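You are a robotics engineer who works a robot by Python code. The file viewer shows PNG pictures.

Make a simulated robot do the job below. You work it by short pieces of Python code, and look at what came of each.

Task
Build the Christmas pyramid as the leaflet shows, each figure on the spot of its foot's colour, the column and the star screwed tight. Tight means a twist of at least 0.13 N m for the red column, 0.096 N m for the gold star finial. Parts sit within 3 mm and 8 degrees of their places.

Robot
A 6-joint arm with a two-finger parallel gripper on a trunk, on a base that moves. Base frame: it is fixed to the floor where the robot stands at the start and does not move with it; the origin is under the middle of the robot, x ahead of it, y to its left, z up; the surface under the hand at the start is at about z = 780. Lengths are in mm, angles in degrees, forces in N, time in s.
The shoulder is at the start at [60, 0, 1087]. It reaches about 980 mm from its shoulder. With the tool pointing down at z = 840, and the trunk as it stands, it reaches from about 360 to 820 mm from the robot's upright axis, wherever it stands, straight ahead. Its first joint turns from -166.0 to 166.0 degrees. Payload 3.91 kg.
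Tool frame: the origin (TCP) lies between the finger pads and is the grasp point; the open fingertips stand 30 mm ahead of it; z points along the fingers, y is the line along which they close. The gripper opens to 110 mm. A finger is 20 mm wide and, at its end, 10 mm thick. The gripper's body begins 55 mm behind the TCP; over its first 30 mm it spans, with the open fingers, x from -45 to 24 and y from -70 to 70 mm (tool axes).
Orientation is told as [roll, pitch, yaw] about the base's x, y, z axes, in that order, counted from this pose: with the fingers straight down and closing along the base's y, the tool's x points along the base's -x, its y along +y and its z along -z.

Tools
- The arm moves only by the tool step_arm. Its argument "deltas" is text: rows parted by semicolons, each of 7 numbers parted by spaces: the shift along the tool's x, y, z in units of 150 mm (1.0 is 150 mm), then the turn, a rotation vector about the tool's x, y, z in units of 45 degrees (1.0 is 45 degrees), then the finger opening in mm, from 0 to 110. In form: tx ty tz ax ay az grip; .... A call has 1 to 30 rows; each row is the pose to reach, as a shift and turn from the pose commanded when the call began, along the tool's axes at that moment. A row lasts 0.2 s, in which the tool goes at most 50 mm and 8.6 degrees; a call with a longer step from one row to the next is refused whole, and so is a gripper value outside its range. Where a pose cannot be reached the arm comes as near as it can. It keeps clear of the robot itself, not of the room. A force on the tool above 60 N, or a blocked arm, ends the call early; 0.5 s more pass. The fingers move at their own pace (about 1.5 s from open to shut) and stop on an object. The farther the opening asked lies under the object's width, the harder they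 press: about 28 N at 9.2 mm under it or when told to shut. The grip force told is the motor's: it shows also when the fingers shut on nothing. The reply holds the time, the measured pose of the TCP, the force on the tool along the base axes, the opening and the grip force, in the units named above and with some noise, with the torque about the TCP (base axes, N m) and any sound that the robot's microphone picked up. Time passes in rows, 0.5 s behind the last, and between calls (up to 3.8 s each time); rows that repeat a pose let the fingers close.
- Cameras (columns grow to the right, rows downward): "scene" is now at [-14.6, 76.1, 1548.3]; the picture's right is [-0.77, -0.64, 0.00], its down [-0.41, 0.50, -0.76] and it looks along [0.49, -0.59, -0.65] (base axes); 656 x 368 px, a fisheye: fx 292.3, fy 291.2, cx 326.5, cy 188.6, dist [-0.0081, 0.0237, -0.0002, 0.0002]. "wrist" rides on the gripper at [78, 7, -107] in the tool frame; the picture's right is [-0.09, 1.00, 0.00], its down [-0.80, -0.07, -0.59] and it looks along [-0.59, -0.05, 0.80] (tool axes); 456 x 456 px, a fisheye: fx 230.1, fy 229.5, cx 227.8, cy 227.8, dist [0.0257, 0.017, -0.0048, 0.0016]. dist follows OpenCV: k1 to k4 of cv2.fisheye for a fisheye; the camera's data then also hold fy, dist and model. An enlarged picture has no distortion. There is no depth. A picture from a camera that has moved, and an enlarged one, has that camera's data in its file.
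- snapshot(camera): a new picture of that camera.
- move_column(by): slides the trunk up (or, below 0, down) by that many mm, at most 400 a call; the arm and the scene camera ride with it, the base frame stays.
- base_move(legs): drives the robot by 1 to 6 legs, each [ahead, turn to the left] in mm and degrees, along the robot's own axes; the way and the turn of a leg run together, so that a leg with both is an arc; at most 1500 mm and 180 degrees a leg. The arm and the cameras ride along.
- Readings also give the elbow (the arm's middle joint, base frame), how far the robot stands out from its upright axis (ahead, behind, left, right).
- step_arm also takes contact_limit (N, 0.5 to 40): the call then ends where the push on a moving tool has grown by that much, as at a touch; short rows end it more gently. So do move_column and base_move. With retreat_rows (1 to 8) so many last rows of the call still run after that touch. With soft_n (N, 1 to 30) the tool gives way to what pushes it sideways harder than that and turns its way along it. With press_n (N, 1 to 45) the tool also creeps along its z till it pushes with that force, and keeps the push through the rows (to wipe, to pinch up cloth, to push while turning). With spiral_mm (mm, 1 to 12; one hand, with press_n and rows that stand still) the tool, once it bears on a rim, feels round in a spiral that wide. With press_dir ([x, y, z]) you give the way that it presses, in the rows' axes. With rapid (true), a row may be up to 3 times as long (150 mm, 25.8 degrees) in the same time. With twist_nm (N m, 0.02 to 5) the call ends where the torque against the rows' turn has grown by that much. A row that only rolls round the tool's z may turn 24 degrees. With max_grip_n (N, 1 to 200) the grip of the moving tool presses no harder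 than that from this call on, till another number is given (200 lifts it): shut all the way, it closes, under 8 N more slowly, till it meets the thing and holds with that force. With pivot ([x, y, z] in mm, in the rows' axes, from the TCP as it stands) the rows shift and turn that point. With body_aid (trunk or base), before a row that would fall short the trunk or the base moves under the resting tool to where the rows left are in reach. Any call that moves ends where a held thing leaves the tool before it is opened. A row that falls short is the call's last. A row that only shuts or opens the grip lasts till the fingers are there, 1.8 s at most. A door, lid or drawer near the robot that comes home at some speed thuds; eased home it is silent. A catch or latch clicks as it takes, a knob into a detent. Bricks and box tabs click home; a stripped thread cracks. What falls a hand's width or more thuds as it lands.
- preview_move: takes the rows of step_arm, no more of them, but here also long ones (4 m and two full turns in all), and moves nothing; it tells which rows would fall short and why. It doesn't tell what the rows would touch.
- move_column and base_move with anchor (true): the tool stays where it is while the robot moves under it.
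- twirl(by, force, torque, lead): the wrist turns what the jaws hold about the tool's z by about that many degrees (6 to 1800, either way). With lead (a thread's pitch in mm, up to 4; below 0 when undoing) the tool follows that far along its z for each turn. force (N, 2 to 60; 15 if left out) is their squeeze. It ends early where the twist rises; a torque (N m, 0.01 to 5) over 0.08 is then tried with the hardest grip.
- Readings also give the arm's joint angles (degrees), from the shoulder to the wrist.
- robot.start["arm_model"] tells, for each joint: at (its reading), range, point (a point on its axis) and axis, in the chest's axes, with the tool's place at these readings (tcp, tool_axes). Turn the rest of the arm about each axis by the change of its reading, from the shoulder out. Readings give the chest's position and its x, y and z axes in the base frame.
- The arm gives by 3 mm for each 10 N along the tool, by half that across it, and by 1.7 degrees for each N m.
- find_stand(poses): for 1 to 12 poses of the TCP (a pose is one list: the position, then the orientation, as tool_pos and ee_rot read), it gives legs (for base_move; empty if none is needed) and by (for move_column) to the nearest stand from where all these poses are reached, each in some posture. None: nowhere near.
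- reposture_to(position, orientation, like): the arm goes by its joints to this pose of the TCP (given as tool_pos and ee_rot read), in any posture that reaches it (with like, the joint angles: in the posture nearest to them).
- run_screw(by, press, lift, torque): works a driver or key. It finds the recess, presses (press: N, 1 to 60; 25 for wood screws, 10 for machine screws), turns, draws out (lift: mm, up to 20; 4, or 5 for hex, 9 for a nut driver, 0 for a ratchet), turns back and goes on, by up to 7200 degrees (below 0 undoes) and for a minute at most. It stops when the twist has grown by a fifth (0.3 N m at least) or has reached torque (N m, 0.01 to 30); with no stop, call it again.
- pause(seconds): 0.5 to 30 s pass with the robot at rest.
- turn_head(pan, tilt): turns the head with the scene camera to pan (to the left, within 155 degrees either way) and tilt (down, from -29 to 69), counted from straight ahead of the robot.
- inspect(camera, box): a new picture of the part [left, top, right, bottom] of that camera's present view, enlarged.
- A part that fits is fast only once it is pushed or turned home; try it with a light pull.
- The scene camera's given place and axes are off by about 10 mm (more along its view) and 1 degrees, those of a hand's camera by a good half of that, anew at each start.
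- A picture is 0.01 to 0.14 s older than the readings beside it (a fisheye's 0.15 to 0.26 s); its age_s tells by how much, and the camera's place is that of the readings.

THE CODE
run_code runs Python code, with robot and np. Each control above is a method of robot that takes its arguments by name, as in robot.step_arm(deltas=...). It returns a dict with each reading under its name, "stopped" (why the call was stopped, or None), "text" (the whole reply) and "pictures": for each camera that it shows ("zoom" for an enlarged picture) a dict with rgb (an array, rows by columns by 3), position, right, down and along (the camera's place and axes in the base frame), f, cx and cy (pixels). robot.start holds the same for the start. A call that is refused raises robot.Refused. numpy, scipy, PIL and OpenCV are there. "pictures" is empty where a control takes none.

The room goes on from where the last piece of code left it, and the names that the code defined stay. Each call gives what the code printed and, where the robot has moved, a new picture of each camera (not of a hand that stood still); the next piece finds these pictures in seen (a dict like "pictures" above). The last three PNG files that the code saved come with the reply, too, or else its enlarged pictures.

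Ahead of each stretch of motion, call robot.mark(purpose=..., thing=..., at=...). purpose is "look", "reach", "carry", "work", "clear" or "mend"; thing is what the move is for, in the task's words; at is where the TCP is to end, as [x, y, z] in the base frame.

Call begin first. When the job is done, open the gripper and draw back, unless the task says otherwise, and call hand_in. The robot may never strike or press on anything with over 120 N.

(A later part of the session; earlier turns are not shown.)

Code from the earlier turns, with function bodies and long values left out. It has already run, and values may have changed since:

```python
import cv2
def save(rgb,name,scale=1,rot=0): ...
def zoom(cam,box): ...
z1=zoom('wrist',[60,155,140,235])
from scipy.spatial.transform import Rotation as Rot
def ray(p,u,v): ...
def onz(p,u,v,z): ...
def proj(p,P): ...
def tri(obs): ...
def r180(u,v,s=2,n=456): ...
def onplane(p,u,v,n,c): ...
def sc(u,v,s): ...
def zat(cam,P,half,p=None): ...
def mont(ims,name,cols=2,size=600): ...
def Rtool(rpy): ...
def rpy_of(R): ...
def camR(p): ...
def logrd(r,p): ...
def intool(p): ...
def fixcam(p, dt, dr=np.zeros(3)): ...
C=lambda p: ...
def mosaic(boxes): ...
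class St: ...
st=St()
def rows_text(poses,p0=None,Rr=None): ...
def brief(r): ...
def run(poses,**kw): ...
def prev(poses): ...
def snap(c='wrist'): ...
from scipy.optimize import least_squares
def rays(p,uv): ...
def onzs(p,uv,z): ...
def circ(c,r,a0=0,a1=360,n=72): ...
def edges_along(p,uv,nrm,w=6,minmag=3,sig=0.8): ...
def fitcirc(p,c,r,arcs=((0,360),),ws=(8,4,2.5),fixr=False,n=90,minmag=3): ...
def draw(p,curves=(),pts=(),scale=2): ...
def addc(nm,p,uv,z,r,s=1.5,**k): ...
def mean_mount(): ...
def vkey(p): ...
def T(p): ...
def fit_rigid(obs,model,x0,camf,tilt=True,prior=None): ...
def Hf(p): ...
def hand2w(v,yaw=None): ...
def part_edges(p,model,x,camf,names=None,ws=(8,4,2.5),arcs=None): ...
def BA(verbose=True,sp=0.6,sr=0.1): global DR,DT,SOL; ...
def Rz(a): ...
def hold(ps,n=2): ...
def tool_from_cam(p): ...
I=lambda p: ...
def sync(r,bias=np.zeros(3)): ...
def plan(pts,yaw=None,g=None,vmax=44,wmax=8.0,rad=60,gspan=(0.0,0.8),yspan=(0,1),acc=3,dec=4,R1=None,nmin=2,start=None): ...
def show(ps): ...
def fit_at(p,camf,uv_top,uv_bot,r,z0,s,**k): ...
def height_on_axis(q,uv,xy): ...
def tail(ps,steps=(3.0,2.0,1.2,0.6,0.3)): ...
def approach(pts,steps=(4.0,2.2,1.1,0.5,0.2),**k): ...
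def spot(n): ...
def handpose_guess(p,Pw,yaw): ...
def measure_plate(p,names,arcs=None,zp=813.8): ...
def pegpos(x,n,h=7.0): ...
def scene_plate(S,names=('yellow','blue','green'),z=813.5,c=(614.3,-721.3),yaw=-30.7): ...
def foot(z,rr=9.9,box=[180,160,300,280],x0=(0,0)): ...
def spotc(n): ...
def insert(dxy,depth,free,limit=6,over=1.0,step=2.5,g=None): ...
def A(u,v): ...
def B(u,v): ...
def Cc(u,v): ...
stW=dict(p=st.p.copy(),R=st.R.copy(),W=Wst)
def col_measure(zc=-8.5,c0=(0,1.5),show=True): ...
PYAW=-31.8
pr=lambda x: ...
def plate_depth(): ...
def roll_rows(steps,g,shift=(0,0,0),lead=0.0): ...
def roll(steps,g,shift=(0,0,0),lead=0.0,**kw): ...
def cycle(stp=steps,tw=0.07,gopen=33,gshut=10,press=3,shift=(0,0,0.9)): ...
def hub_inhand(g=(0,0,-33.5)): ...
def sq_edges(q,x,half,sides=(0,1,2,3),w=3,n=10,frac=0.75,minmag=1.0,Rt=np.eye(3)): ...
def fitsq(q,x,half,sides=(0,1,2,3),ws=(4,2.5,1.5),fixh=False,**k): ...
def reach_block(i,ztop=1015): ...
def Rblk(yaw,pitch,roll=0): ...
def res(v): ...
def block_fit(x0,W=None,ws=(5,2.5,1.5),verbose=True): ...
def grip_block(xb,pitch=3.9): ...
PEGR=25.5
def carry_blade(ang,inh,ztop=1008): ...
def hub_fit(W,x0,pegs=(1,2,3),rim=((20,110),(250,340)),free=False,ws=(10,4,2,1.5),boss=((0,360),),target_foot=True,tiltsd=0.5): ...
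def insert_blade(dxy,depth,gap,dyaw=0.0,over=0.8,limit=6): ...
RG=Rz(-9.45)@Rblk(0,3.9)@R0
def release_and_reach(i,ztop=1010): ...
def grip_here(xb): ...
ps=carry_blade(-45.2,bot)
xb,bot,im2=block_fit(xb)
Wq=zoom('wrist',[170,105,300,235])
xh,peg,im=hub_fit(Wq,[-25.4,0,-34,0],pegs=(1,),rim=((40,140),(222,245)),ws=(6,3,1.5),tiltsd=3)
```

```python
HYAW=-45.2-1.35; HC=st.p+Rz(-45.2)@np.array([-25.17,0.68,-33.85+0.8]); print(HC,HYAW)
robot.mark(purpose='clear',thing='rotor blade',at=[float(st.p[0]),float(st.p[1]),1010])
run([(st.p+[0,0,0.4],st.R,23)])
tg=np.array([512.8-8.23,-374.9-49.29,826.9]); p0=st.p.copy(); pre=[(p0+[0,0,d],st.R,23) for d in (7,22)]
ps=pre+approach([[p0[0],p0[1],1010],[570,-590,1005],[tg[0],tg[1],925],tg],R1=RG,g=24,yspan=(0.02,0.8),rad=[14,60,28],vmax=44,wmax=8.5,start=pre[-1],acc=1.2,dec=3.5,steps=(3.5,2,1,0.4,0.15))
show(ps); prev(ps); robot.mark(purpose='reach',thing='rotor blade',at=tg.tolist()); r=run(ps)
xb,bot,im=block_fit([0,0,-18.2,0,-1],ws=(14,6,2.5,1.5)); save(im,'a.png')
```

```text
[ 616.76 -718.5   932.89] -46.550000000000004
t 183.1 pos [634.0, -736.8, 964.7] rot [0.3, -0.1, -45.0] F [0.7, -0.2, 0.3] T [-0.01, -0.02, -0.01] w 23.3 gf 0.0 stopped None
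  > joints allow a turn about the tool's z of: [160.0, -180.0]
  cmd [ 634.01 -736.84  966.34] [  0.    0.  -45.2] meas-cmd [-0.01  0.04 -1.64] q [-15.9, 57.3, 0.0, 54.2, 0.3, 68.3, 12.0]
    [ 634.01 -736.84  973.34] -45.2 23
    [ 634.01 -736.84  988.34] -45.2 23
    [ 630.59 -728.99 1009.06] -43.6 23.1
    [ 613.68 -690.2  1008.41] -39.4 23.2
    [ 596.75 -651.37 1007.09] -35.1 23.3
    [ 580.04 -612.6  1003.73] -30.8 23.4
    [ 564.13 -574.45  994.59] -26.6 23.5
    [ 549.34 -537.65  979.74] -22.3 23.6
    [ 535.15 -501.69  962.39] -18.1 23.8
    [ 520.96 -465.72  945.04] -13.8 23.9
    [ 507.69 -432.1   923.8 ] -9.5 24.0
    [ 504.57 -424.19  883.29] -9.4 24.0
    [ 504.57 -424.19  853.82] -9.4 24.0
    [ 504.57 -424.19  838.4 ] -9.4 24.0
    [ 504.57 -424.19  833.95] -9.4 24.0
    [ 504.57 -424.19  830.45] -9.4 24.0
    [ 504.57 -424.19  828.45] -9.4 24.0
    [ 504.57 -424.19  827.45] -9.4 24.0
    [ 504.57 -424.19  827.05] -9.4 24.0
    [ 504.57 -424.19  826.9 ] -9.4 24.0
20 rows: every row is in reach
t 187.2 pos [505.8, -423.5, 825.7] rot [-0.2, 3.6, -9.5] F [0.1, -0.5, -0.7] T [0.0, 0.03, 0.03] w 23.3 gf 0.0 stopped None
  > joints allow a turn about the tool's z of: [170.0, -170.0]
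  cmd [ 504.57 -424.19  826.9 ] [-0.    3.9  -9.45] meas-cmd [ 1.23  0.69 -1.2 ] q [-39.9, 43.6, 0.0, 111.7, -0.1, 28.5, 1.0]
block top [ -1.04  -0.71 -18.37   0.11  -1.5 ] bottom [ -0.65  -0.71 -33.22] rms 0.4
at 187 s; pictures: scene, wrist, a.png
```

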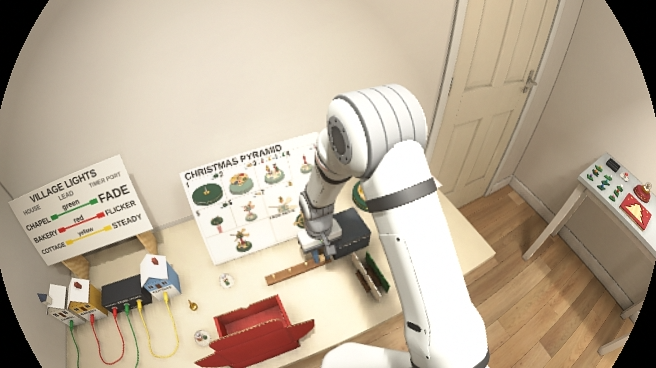

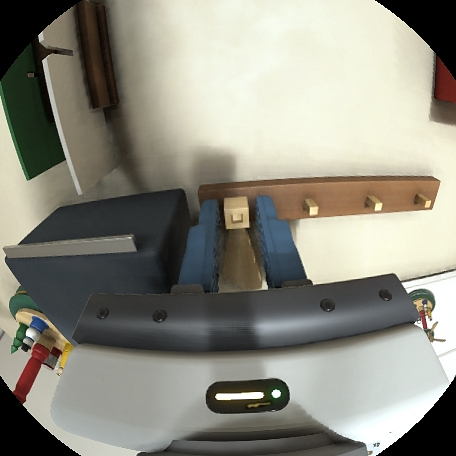

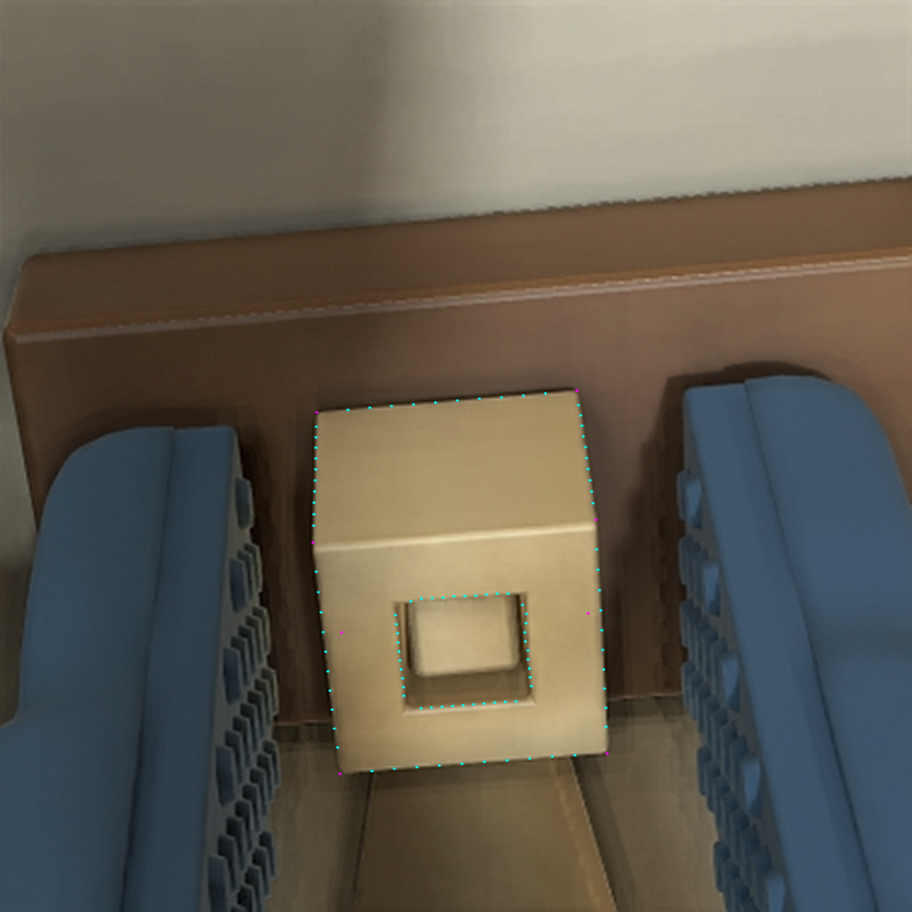

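```python
xb,bot,im=grip_here([xb[0]*0.7,xb[1]*0.7,xb[2]])
ang=HYAW+90; HC=np.array([616.9,-719.5,932.8])
tg=HC+Rz(ang)@np.array([PEGR-bot[0],-bot[1],17.5-bot[2]]); p0=st.p.copy(); pre=[(p0+[0,0,d],st.R,st.g) for d in (3,9,18)]
ps=pre+approach([[p0[0],p0[1],935],[572,-570,1004],[tg[0],tg[1],1008],tg],yaw=ang,yspan=(0.15,0.95),rad=[40,50,12],vmax=44,wmax=8.5,start=pre[-1],acc=1.6,dec=2.5,steps=(3.5,2,1,0.4,0.15))
show(ps); prev(ps); robot.mark(purpose='carry',thing='rotor blade',at=(tg-[0,0,17.5]).tolist()); r=run(ps)
Wq=zoom('wrist',[170,105,300,235]); print(tool_from_cam(Wq))
xh,peg,im=hub_fit(Wq,[-25.6,0,-50.5,0],pegs=(),rim=((28,55),(115,140),(222,245),(305,332)),ws=(12,6,3,1.5))
xb,bot,im2=block_fit(xb); Wb5=zoom('wrist',[198,165,274,241])
mont([im,im2],'a.png',2,684)
```

```text
t 188.4 pos [505.1, -424.1, 825.6] rot [0.0, 3.7, -9.3] F [0.6, 1.1, -0.8] T [0.0, 0.0, 0.0] w 14.4 gf 26.2 stopped None
  > mean force: [0.48, 0.77, 0.04]
  > joints allow a turn about the tool's z of: [170.0, -170.0]
  cmd [ 503.95 -424.59  826.56] [-0.    3.9  -9.45] meas-cmd [ 1.15  0.49 -0.96] q [-39.8, 43.6, 0.0, 111.7, -0.1, 28.4, 0.6]
block top [ -0.58  -0.1  -18.68  -0.31  -2.16] bottom [ -0.02  -0.1  -33.52] rms 0.55
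    [ 503.95 -424.59  829.56] -9.4 4
    [ 503.95 -424.59  835.56] -9.4 4
    [ 503.95 -424.59  844.56] -9.4 4
    [ 503.95 -424.59  862.35] -9.4 4.0
    [ 504.11 -424.94  902.99] -9.4 4.0
    [ 511.41 -440.54  938.77] -3.5 4.0
    [ 526.51 -472.81  957.88] 3.0 4.0
    [ 542.34 -506.63  973.93] 9.4 4.0
    [ 558.25 -540.59  989.61] 15.9 4.0
    [ 574.96 -575.94 1000.57] 22.4 4.0
    [ 592.34 -612.34 1005.25] 28.9 4.0
    [ 609.94 -648.97 1006.4 ] 35.4 4.0
    [ 627.53 -685.6  1007.51] 41.9 4.0
    [ 635.32 -701.81  997.71] 43.5 4.0
    [ 635.36 -701.88  990.87] 43.5 4.0
    [ 635.36 -701.88  987.37] 43.5 4.0
    [ 635.36 -701.88  985.37] 43.5 4.0
    [ 635.36 -701.88  984.37] 43.5 4.0
    [ 635.36 -701.88  983.97] 43.5 4.0
    [ 635.36 -701.88  983.82] 43.5 4.0
20 rows: every row is in reach
t 192.5 pos [635.9, -701.4, 982.8] rot [-0.1, -0.1, 43.4] F [0.1, 0.0, -0.6] T [-0.03, 0.02, -0.03] w 14.4 gf 26.9 stopped None
  > joints allow a turn about the tool's z of: [240.0, -90.0]
  cmd [ 635.36 -701.88  983.82] [ 0.    0.   43.45] meas-cmd [ 0.54  0.48 -1.02] q [-18.5, 53.0, 0.0, 60.0, 0.1, 66.9, -73.6]
(array([ 634.67, -702.48,  983.12]), array([-0.1 , -0.19, 43.44]))
hub [  -24.77     0.47   -51.09 31245.25     0.13     0.27] dims [25.55 13.7   2.9  17.  ] med 0.12 peg top [-17.98 -24.21 -37.47]
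block top [  0.01  -0.04 -19.35  -0.77  -1.27] bottom [  0.34  -0.04 -34.19] rms 0.54
at 193 s; pictures: scene, wrist, a.png
```

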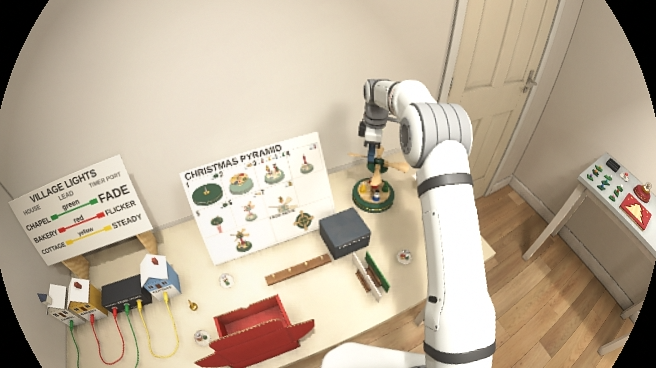

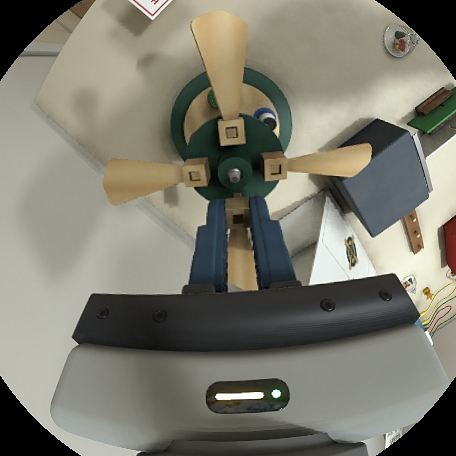

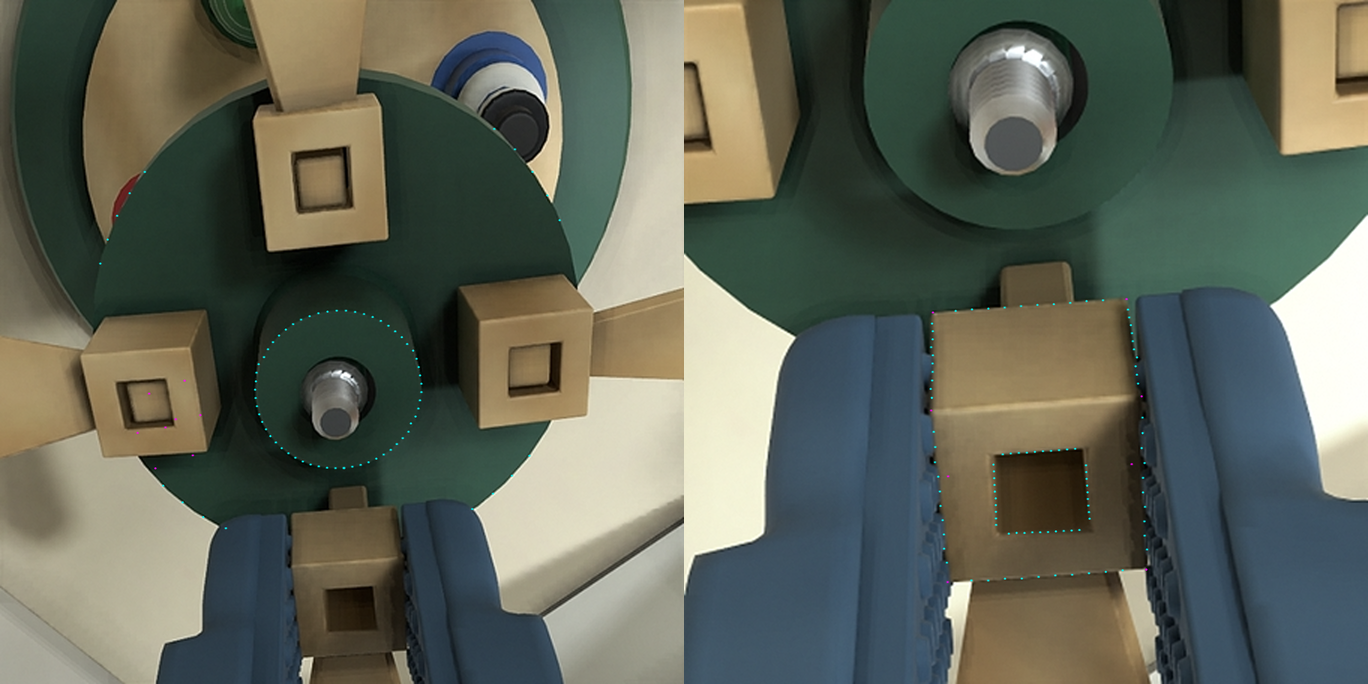

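```python
q=Hf(Wb5); a_,b_=onz(q,*sc(1000.5-684,266,1.5),-51.2),onz(q,*sc(1070.5-684,261.5,1.5),-51.2); print(a_,b_)
py=(a_[1]+b_[1])/2; print('peg',(a_[0]+b_[0])/2+2.9,py,'by hub',xh[0]+25.55+0.06,'yaw',np.degrees((py-xh[1])/25.55))
```

```text
[ -1.88  -2.17 -51.2 ] [ -1.76   3.76 -51.2 ]
peg 1.0839978846835634 0.7907643241013851 by hub 0.8446151852991632 yaw 0.7293156760044777
at 193 s; pictures: none, as the robot has not moved
```

```python
r=insert_blade((0.6,0.7),16.8,3.1,0.5,over=0.8)
Wq=zoom('wrist',[170,105,300,235]); xh,peg,im=hub_fit(Wq,[-25.4,0,-34,0],pegs=(),rim=((115,140),(222,245)),ws=(6,3,1.5),tiltsd=3)
mont([im,zoom('wrist',[198,165,274,241])],'a.png',2,684)
Wp=zoom('wrist',[150,60,310,220]); save(Wp['rgb'],'b.png',2)
```

```text
t 194.7 pos [634.8, -701.2, 966.4] rot [-0.2, -0.2, 43.9] F [1.2, 0.4, 1.2] T [-0.01, 0.0, 0.01] w 14.4 gf 27.2 stopped None
  > joints allow a turn about the tool's z of: [240.0, -90.0]
  cmd [ 635.31 -700.96  966.22] [ 0.    0.   43.95] meas-cmd [-0.51 -0.24  0.18] q [-18.5, 53.9, 0.0, 60.8, 0.1, 65.1, -74.1]
hub [ -25.45    0.01  -34.11 5286.93    0.07   -0.19] dims [25.55 13.7   2.9  17.  ] med 0.1 peg top [-35.51 -23.51 -20.47]
at 195 s; pictures: scene, wrist, a.png, b.png
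```

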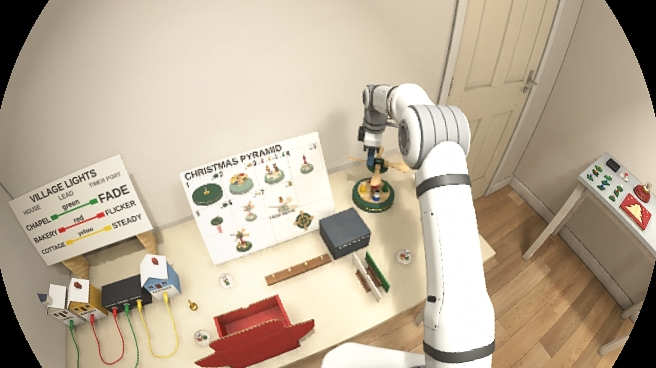

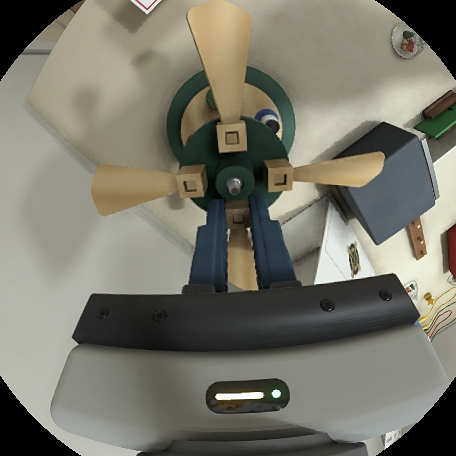

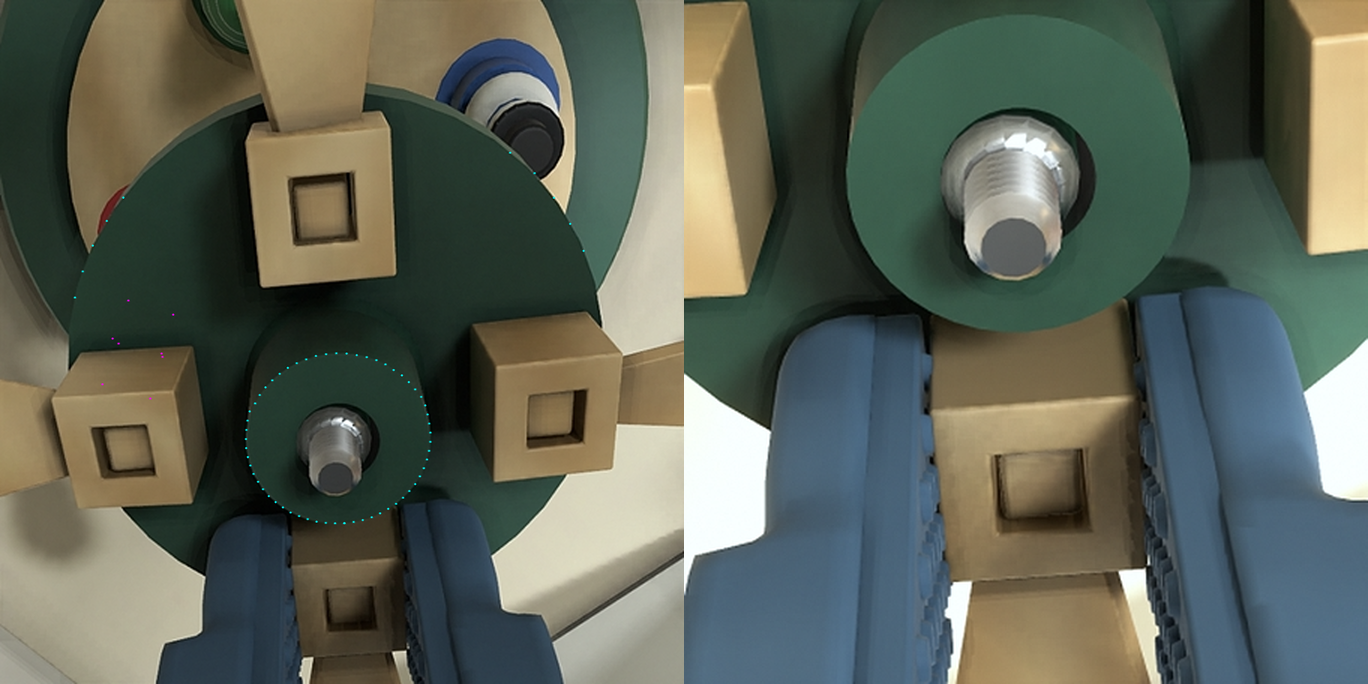

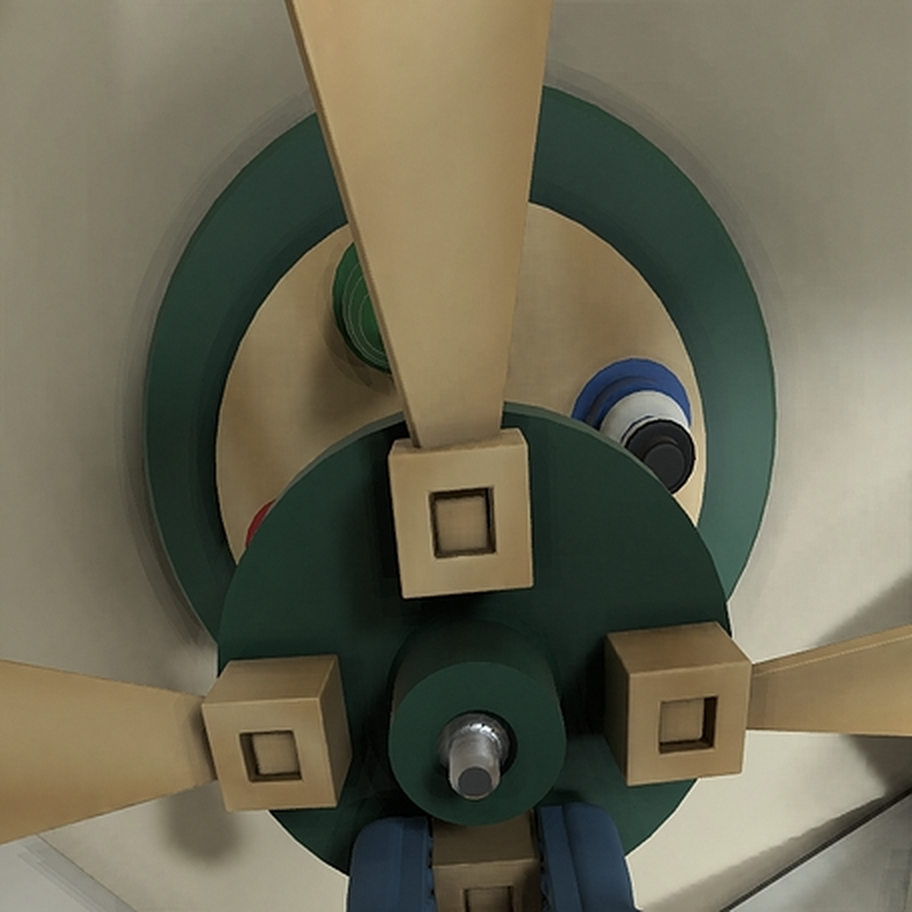

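```python
g=handpose_guess(Wp,[616.7,-719.6,813.3],PYAW); q=Hf(Wp)
fr=fitcirc(q,g[:3],55.9,ws=(8,3,2),arcs=((70,160),(205,290)),n=150); print(fr['c'],fr['r'])
fb=fitcirc(q,fr['c']+Rz(g[3])@[-40,0,0],13.4,ws=(6,3,2),arcs=((110,260),),fixr=True); pyaw=np.degrees(np.arctan2(*(fr['c']-fb['c'])[1::-1])); print('plate yaw in hand',pyaw,'world',pyaw+43.95)
qs=C(stW['W']); save(stW['W']['rgb'],'a.png',3)
big=cv2.resize(np.ascontiguousarray(z1['rgb'][290:400,265:375]),None,fx=8,fy=8,interpolation=cv2.INTER_CUBIC); save(big,'b.png')
```

```text
[ -25.64   -0.03 -153.54] 56.02207476593253
plate yaw in hand -75.09602549058337 world -31.14602549058337
at 195 s; pictures: a.png, b.png
```

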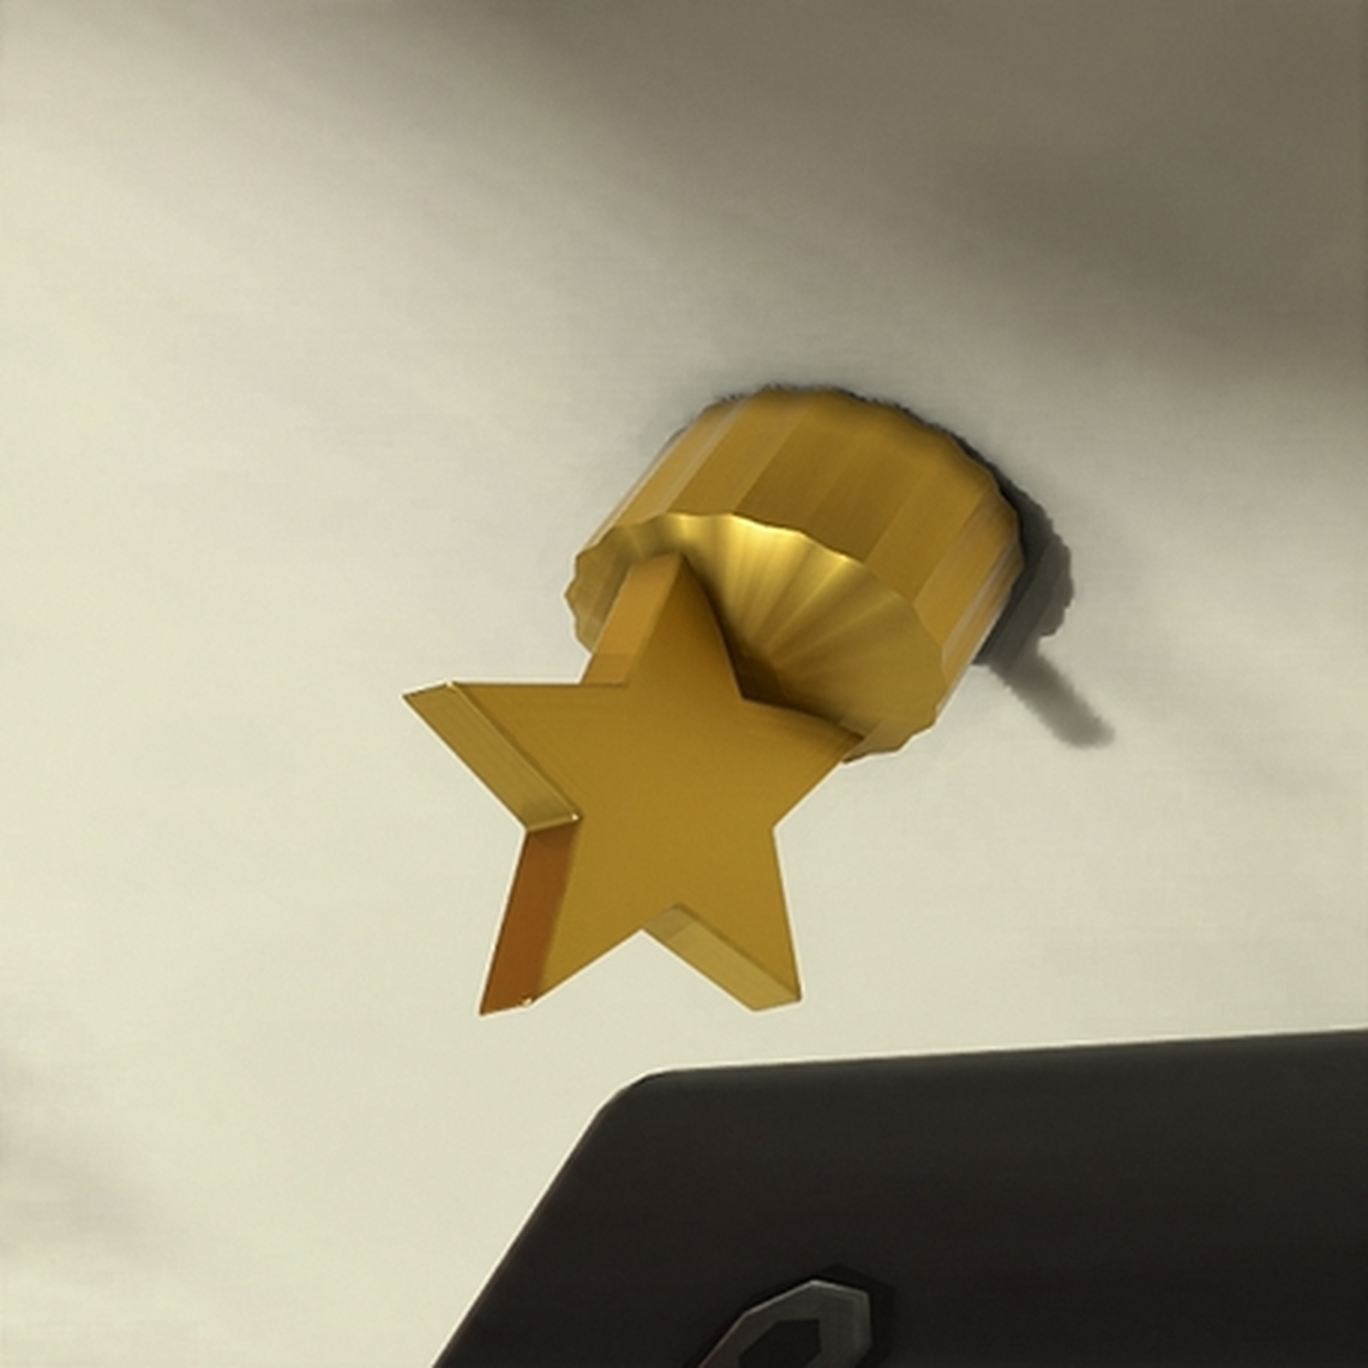

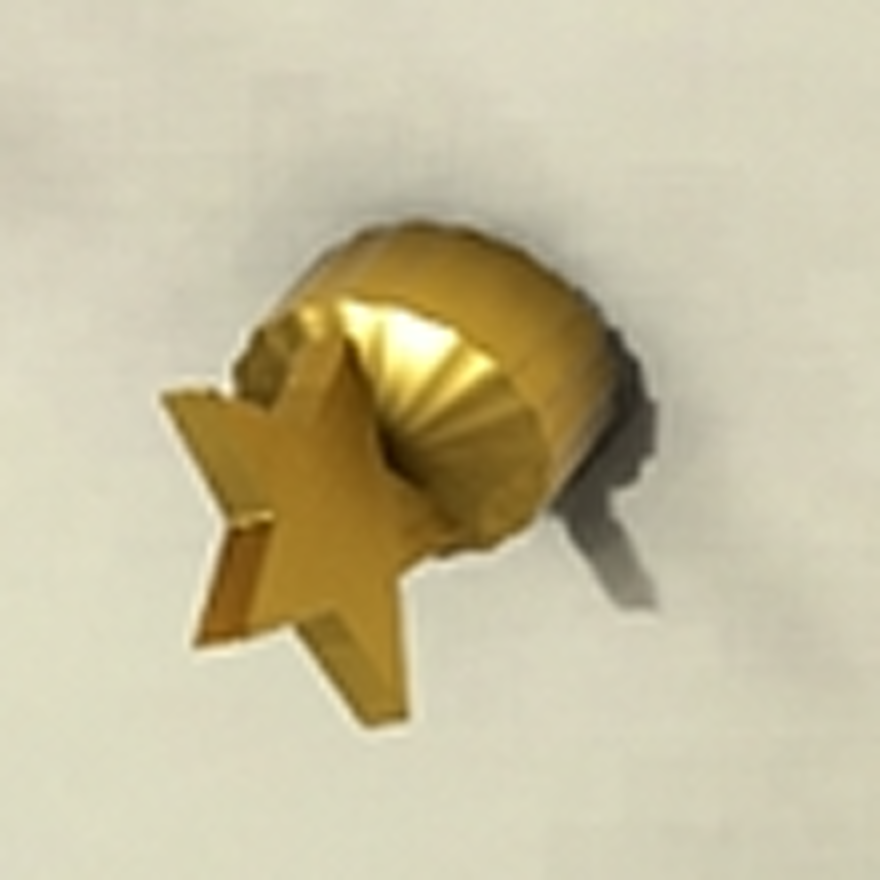

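```python
qs=Hf(stW['W']); ZT=-35.0
def star_pts(v):
    x,y,yaw,zc,Ro,Ri,t=v[:7]; R=Rz(yaw)
    P=lambda a,r,s: np.array([x,y,ZT])+R@[r*np.sin(np.radians(a)),s*t/2,zc+r*np.cos(np.radians(a))]
    return P
ob=[((0,'o',1),(528,1005)),((0,'o',-1),(480,1016)),((-72,'o',1),(451,682)),((-72,'o',-1),(403,695)),((72,'o',1),(801,1000)),((72,'o',-1),(753,1011)),((-36,'i',1),(577,818)),((-36,'i',-1),(527,829)),((36,'i',1),(679,903)),((108,'i',1),(773,828)),((-108,'i',1),(628,684)),((180,'i',1),(745,698))]
rimtop=[(565,597),(578,556),(613,528),(668,513),(733,514),(800,532),(862,565),(912,608),(941,657),(945,700),(932,730),(898,749)]
rimbot=[(712,407),(765,391),(830,389),(893,405),(950,436),(994,476),(1020,522)]
def res(v):
    P=star_pts(v); out=[proj(qs,P(a,v[4] if k=='o' else v[5],s_))-sc(*uv,3) for (a,k,s_),uv in ob]
    for pts,z in ((rimtop,ZT+v[8]),(rimbot,ZT)):
        X=onzs(qs,[sc(*p_,3) for p_ in pts],z); out.append((np.hypot(X[:,0]-v[0],X[:,1]-v[1])-v[7])*5)
    return np.concatenate(out)
s=least_squares(res,[39.5,-123,15,26,14,6.5,4,12,12]); print(s.x,np.sqrt(np.mean(s.fun**2)))
print('star (old cmd frame)',stW['p']+Rz(-8)@[s.x[0],s.x[1],ZT],'plane yaw',s.x[2]-8)
tp,rp=tool_from_cam(stW['W']); print('camera frame',tp+Rot.from_euler('xyz',rp,degrees=True).as_matrix()@[s.x[0],s.x[1],ZT])
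```

```text
[  36.92 -122.08   12.65   23.58   15.31    6.93    3.48   11.1    11.59] 0.6705279622557663
star (old cmd frame) [566.81 -26.97 778.3 ] plane yaw 4.651058440049196
camera frame [567.52 -25.82 779.94]
at 195 s; pictures: none, as the robot has not moved
```

```python
ax=hand2w([-25.45,-0.4,0]); p0=st.p.copy(); Ra=st.R.copy()
robot.mark(purpose='work',thing='rotor hub',at=(ax+Rz(15)@(p0-ax)).tolist())
ps=[(ax+Rz(a)@(p0-ax)+[0,0,0.4],Rz(a)@Ra,4) for a in (1.5,5,9.5,13,14.6,15)]
r=run(ps,contact_limit=8)
save(zoom('wrist',[150,60,310,220])['rgb'],'b.png',2)
```

```text
t 196.1 pos [630.6, -697.7, 966.2] rot [-0.5, 0.0, 58.8] F [0.8, 0.2, 2.9] T [-0.01, 0.0, -0.02] w 14.4 gf 27.5 stopped None
  > joints allow a turn about the tool's z of: [260.0, -80.0]
  cmd [ 630.05 -696.9   966.62] [ 0.    0.   58.95] meas-cmd [ 0.55 -0.8  -0.42] q [-18.7, 52.6, 0.0, 63.4, 0.0, 63.4, -88.9]
at 196 s; pictures: scene, wrist, b.png
```

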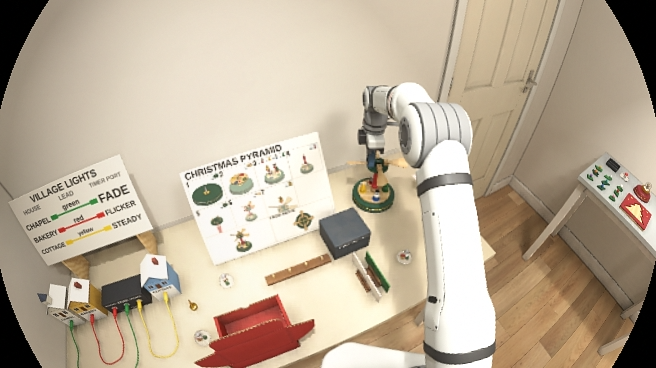

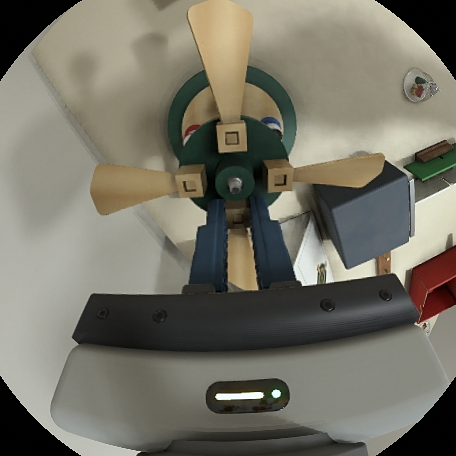

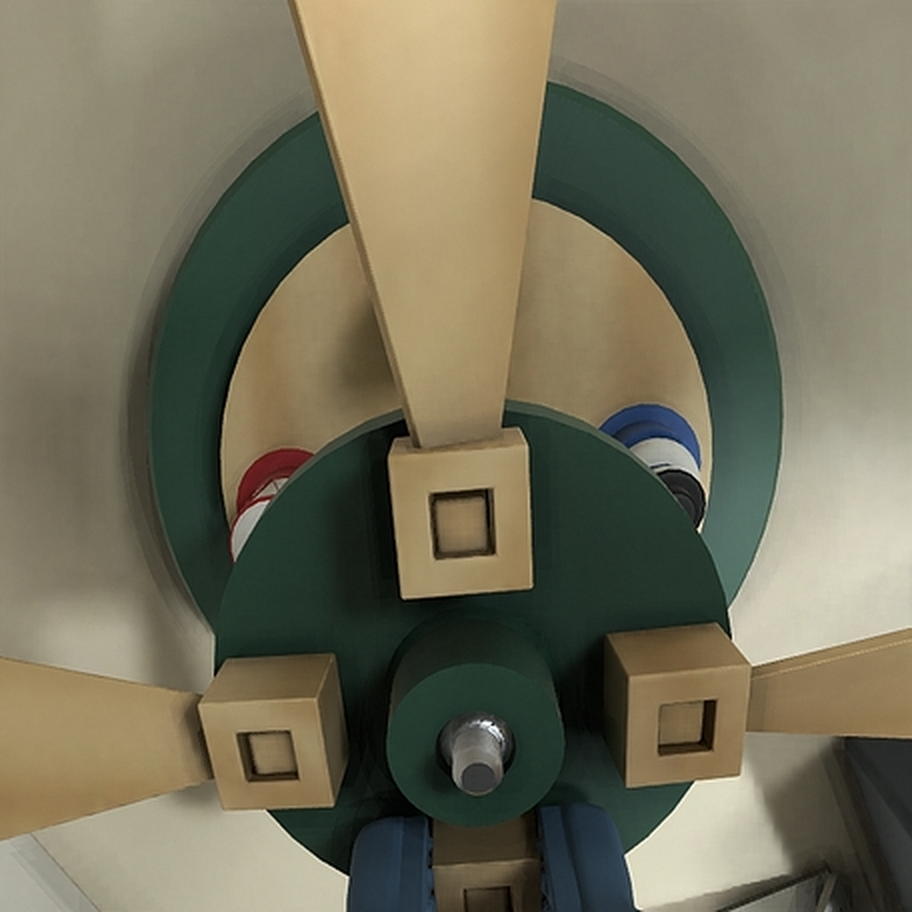

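```python
HC=np.array([ax[0],ax[1],932.6]); print(HC)
robot.mark(purpose='clear',thing='rotor blade',at=[float(st.p[0]),float(st.p[1]),1010])
run([(st.p+[0,0,0.2],st.R,23)])
tg=np.array([566.6,-26.3,818.0]); p0=st.p.copy(); pre=[(p0+[0,0,d],st.R,23) for d in (7,22)]
ps=pre+approach([[p0[0],p0[1],1010],[575,-420,1000],[tg[0],tg[1],925],tg],yaw=29.5,g=36,gspan=(0.2,0.7),yspan=(0.05,0.8),rad=[14,100,35],vmax=48,start=pre[-1],acc=1.2,dec=3.5,steps=(3.5,2,1,0.4,0.15))
show(ps); prev(ps); robot.mark(purpose='reach',thing='gold star finial',at=[566.6,-26.3,814]); r=run(ps)
Wb=zoom('wrist',[188,170,288,270]); save(Wb['rgb'],'a.png',2); print(tool_from_cam(Wb))
mont([zoom('scene',[335,125,425,215]),zoom('scene',[120,230,230,340])],'b.png',2,656)
```

```text
[ 617.27 -718.91  932.6 ]
t 197.1 pos [630.7, -696.8, 964.8] rot [-0.3, -0.1, 59.0] F [-0.1, 0.8, 0.1] T [0.01, 0.02, -0.01] w 23.3 gf 0.1 stopped None
  > joints allow a turn about the tool's z of: [260.0, -80.0]
  cmd [ 630.05 -696.9   966.82] [ 0.    0.   58.95] meas-cmd [ 0.65  0.1  -2.02] q [-18.7, 52.8, 0.0, 63.2, 0.0, 63.7, -89.0]
    [ 630.05 -696.9   973.82] 59.0 23
    [ 630.05 -696.9   988.82] 59.0 23
    [ 627.76 -685.38 1009.48] 59.0 23.0
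    [ 618.59 -639.28 1007.92] 57.2 23.0
    [ 609.43 -593.18 1006.25] 54.9 23.0
    [ 600.26 -547.08 1004.59] 52.5 23.4
    [ 591.24 -500.96 1002.8 ] 50.2 24.9
    [ 583.71 -454.65  999.66] 47.8 26.5
    [ 578.13 -408.21  994.81] 45.5 28.0
    [ 574.48 -361.78  988.28] 43.1 29.6
    [ 572.77 -315.51  980.09] 40.8 31.1
    [ 571.78 -269.31  971.29] 38.4 32.7
    [ 570.8  -223.12  962.5 ] 36.1 34.2
    [ 569.81 -176.93  953.7 ] 33.8 35.8
    [ 568.83 -130.74  944.9 ] 31.4 36.0
    [567.84 -84.55 936.1 ] 29.5 36.0
    [566.89 -39.94 922.8 ] 29.5 36.0
    [566.6  -26.3  879.81] 29.5 36.0
    [566.6 -26.3 847.1] 29.5 36.0
    [566.6  -26.3  829.99] 29.5 36.0
    [566.6  -26.3  825.05] 29.5 36.0
    [566.6  -26.3  821.55] 29.5 36.0
    [566.6  -26.3  819.55] 29.5 36.0
    [566.6  -26.3  818.55] 29.5 36.0
    [566.6  -26.3  818.15] 29.5 36.0
    [566.6 -26.3 818. ] 29.5 36.0
26 rows: every row is in reach
t 202.7 pos [566.5, -25.2, 816.0] rot [-0.3, -0.1, 29.6] F [-0.1, 0.5, 0.2] T [0.03, 0.02, 0.0] w 35.2 gf 0.0 stopped None
  > joints allow a turn about the tool's z of: [170.0, -170.0]
  cmd [566.6 -26.3 818. ] [ 0.   0.  29.5] meas-cmd [-0.1  1.1 -2. ] q [-80.1, 56.4, 0.0, 82.9, -0.4, 40.5, 2.1]
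(array([566.64, -26.7 , 815.97]), array([-0.29, -0.29, 29.62]))
at 203 s; pictures: scene, wrist, a.png, b.png
```

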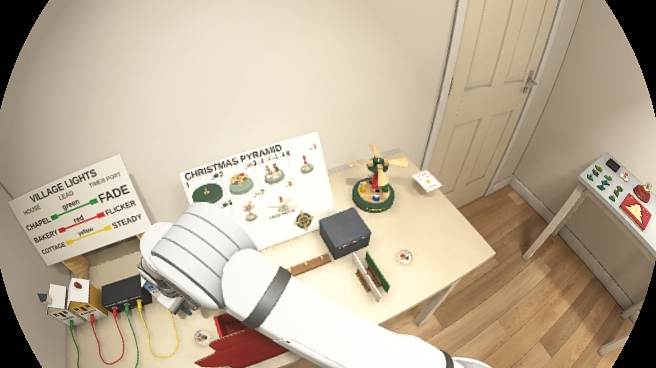

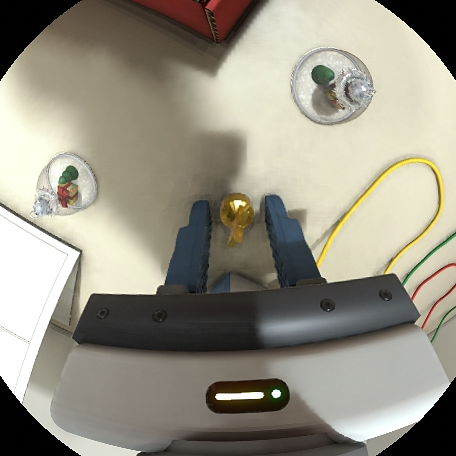

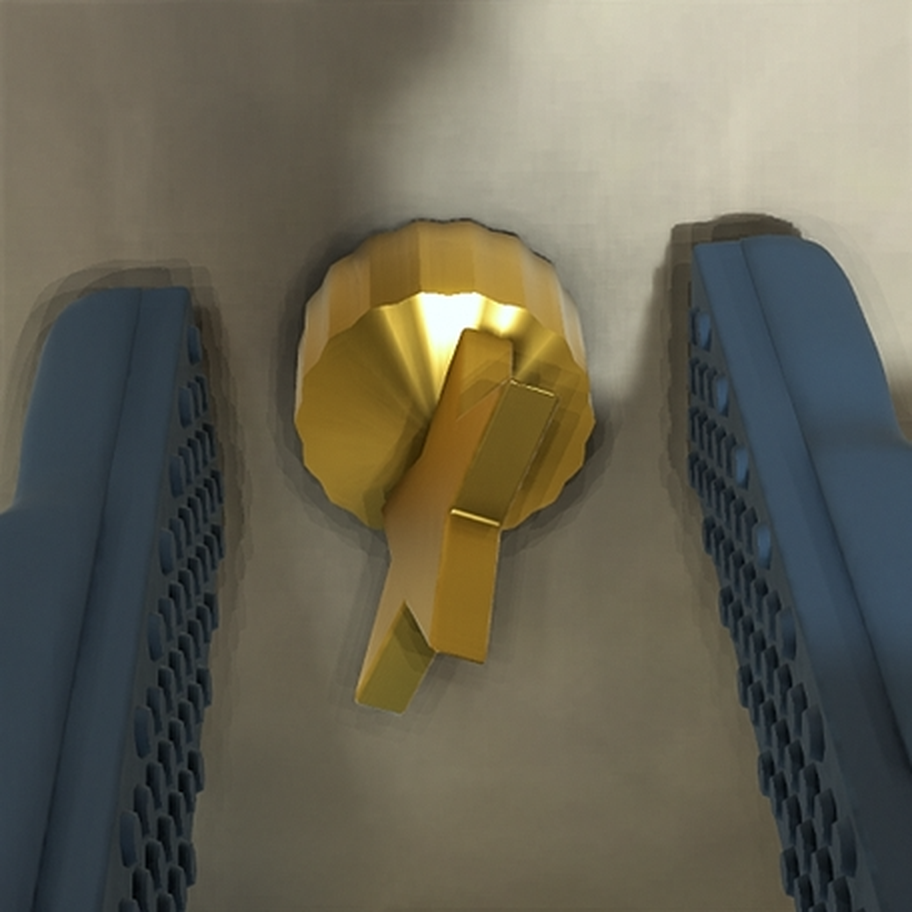

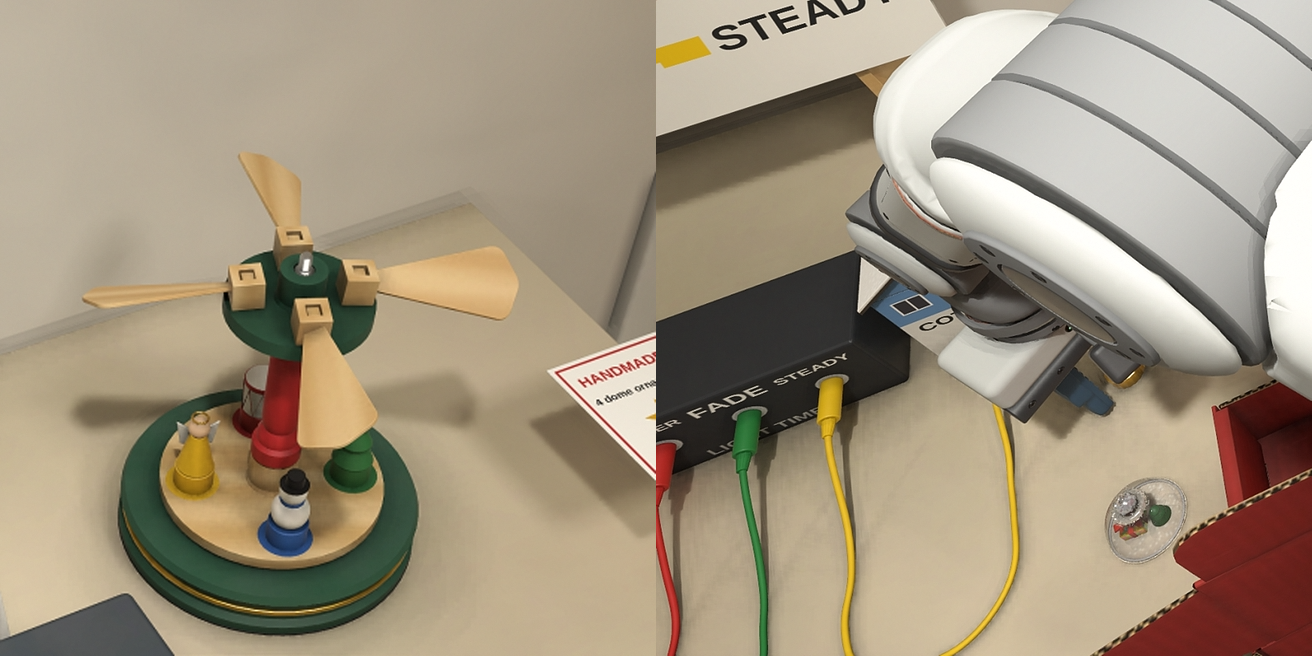

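```python
SD=dict(zc=23.58,Ro=15.31,Ri=6.93,t=3.48,r=11.1,h=11.59)
def star_fit(W,ob,rimtop,rimbot,s_,x0):
    q=Hf(W)
    def P(v,a,k,sg): r=SD['Ro'] if k=='o' else SD['Ri']; return v[:3]+Rz(v[3])@[r*np.sin(np.radians(a)),sg*SD['t']/2,SD['zc']+r*np.cos(np.radians(a))]
    def res(v):
        out=[proj(q,P(v,*k))-sc(*uv,s_) for k,uv in ob]
        for pts,z in ((rimtop,v[2]+SD['h']),(rimbot,v[2])):
            if pts: X=onzs(q,[sc(*p_,s_) for p_ in pts],z); out.append((np.hypot(X[:,0]-v[0],X[:,1]-v[1])-SD['r'])*6)
        return np.concatenate(out)
    s=least_squares(res,np.array(x0,float)); print('star foot',s.x,'rms',np.sqrt(np.mean(s.fun**2))); return s.x
obS=[((0,'o',-1),(436,651)),((0,'o',1),(487,663)),((-72,'o',-1),(512,380)),((-72,'o',1),(556,394)),((72,'o',-1),(355,701)),((72,'o',1),(402,713)),((-36,'i',-1),(451,510)),((-36,'i',1),(500,524))]
xs_=star_fit(Wb,obS,[(294,418),(303,376),(331,336),(370,307),(420,293),(472,293),(520,307),(560,337),(586,376),(595,418),(586,460),(303,460),(331,497)],[(330,268),(369,235),(417,221),(467,219),(515,234),(552,263)],2,[0,0,-36,-25])
```

```text
star foot [  1.54  -0.47 -37.39 -25.02] rms 0.891743774150546
at 203 s; pictures: none, as the robot has not moved
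```

```python
tg=hand2w([1.05,-0.4,-3.0])
r=run([(tg+[0,0,1],st.R,32),(tg,st.R,28),(tg,st.R,8),(tg,st.R,8)])
Wb=zoom('wrist',[188,170,288,270]); save(Wb['rgb'],'a.png',2); print(tool_from_cam(Wb))
```

```text
t 203.9 pos [568.3, -26.6, 813.6] rot [-0.3, -0.1, 29.6] F [0.3, 0.2, 0.7] T [0.05, -0.01, 0.01] w 20.9 gf 27.7 stopped None
  > mean force: [-0.11, -0.06, 0.25]
  > joints allow a turn about the tool's z of: [170.0, -170.0]
  cmd [567.71 -26.13 815.  ] [ 0.   0.  29.5] meas-cmd [ 0.59 -0.47 -1.4 ] q [-80.0, 56.7, 0.0, 82.6, -0.4, 40.4, 2.0]
(array([567.18, -26.66, 814.19]), array([-0.31, -0.22, 29.57]))
at 204 s; pictures: scene, wrist, a.png
```

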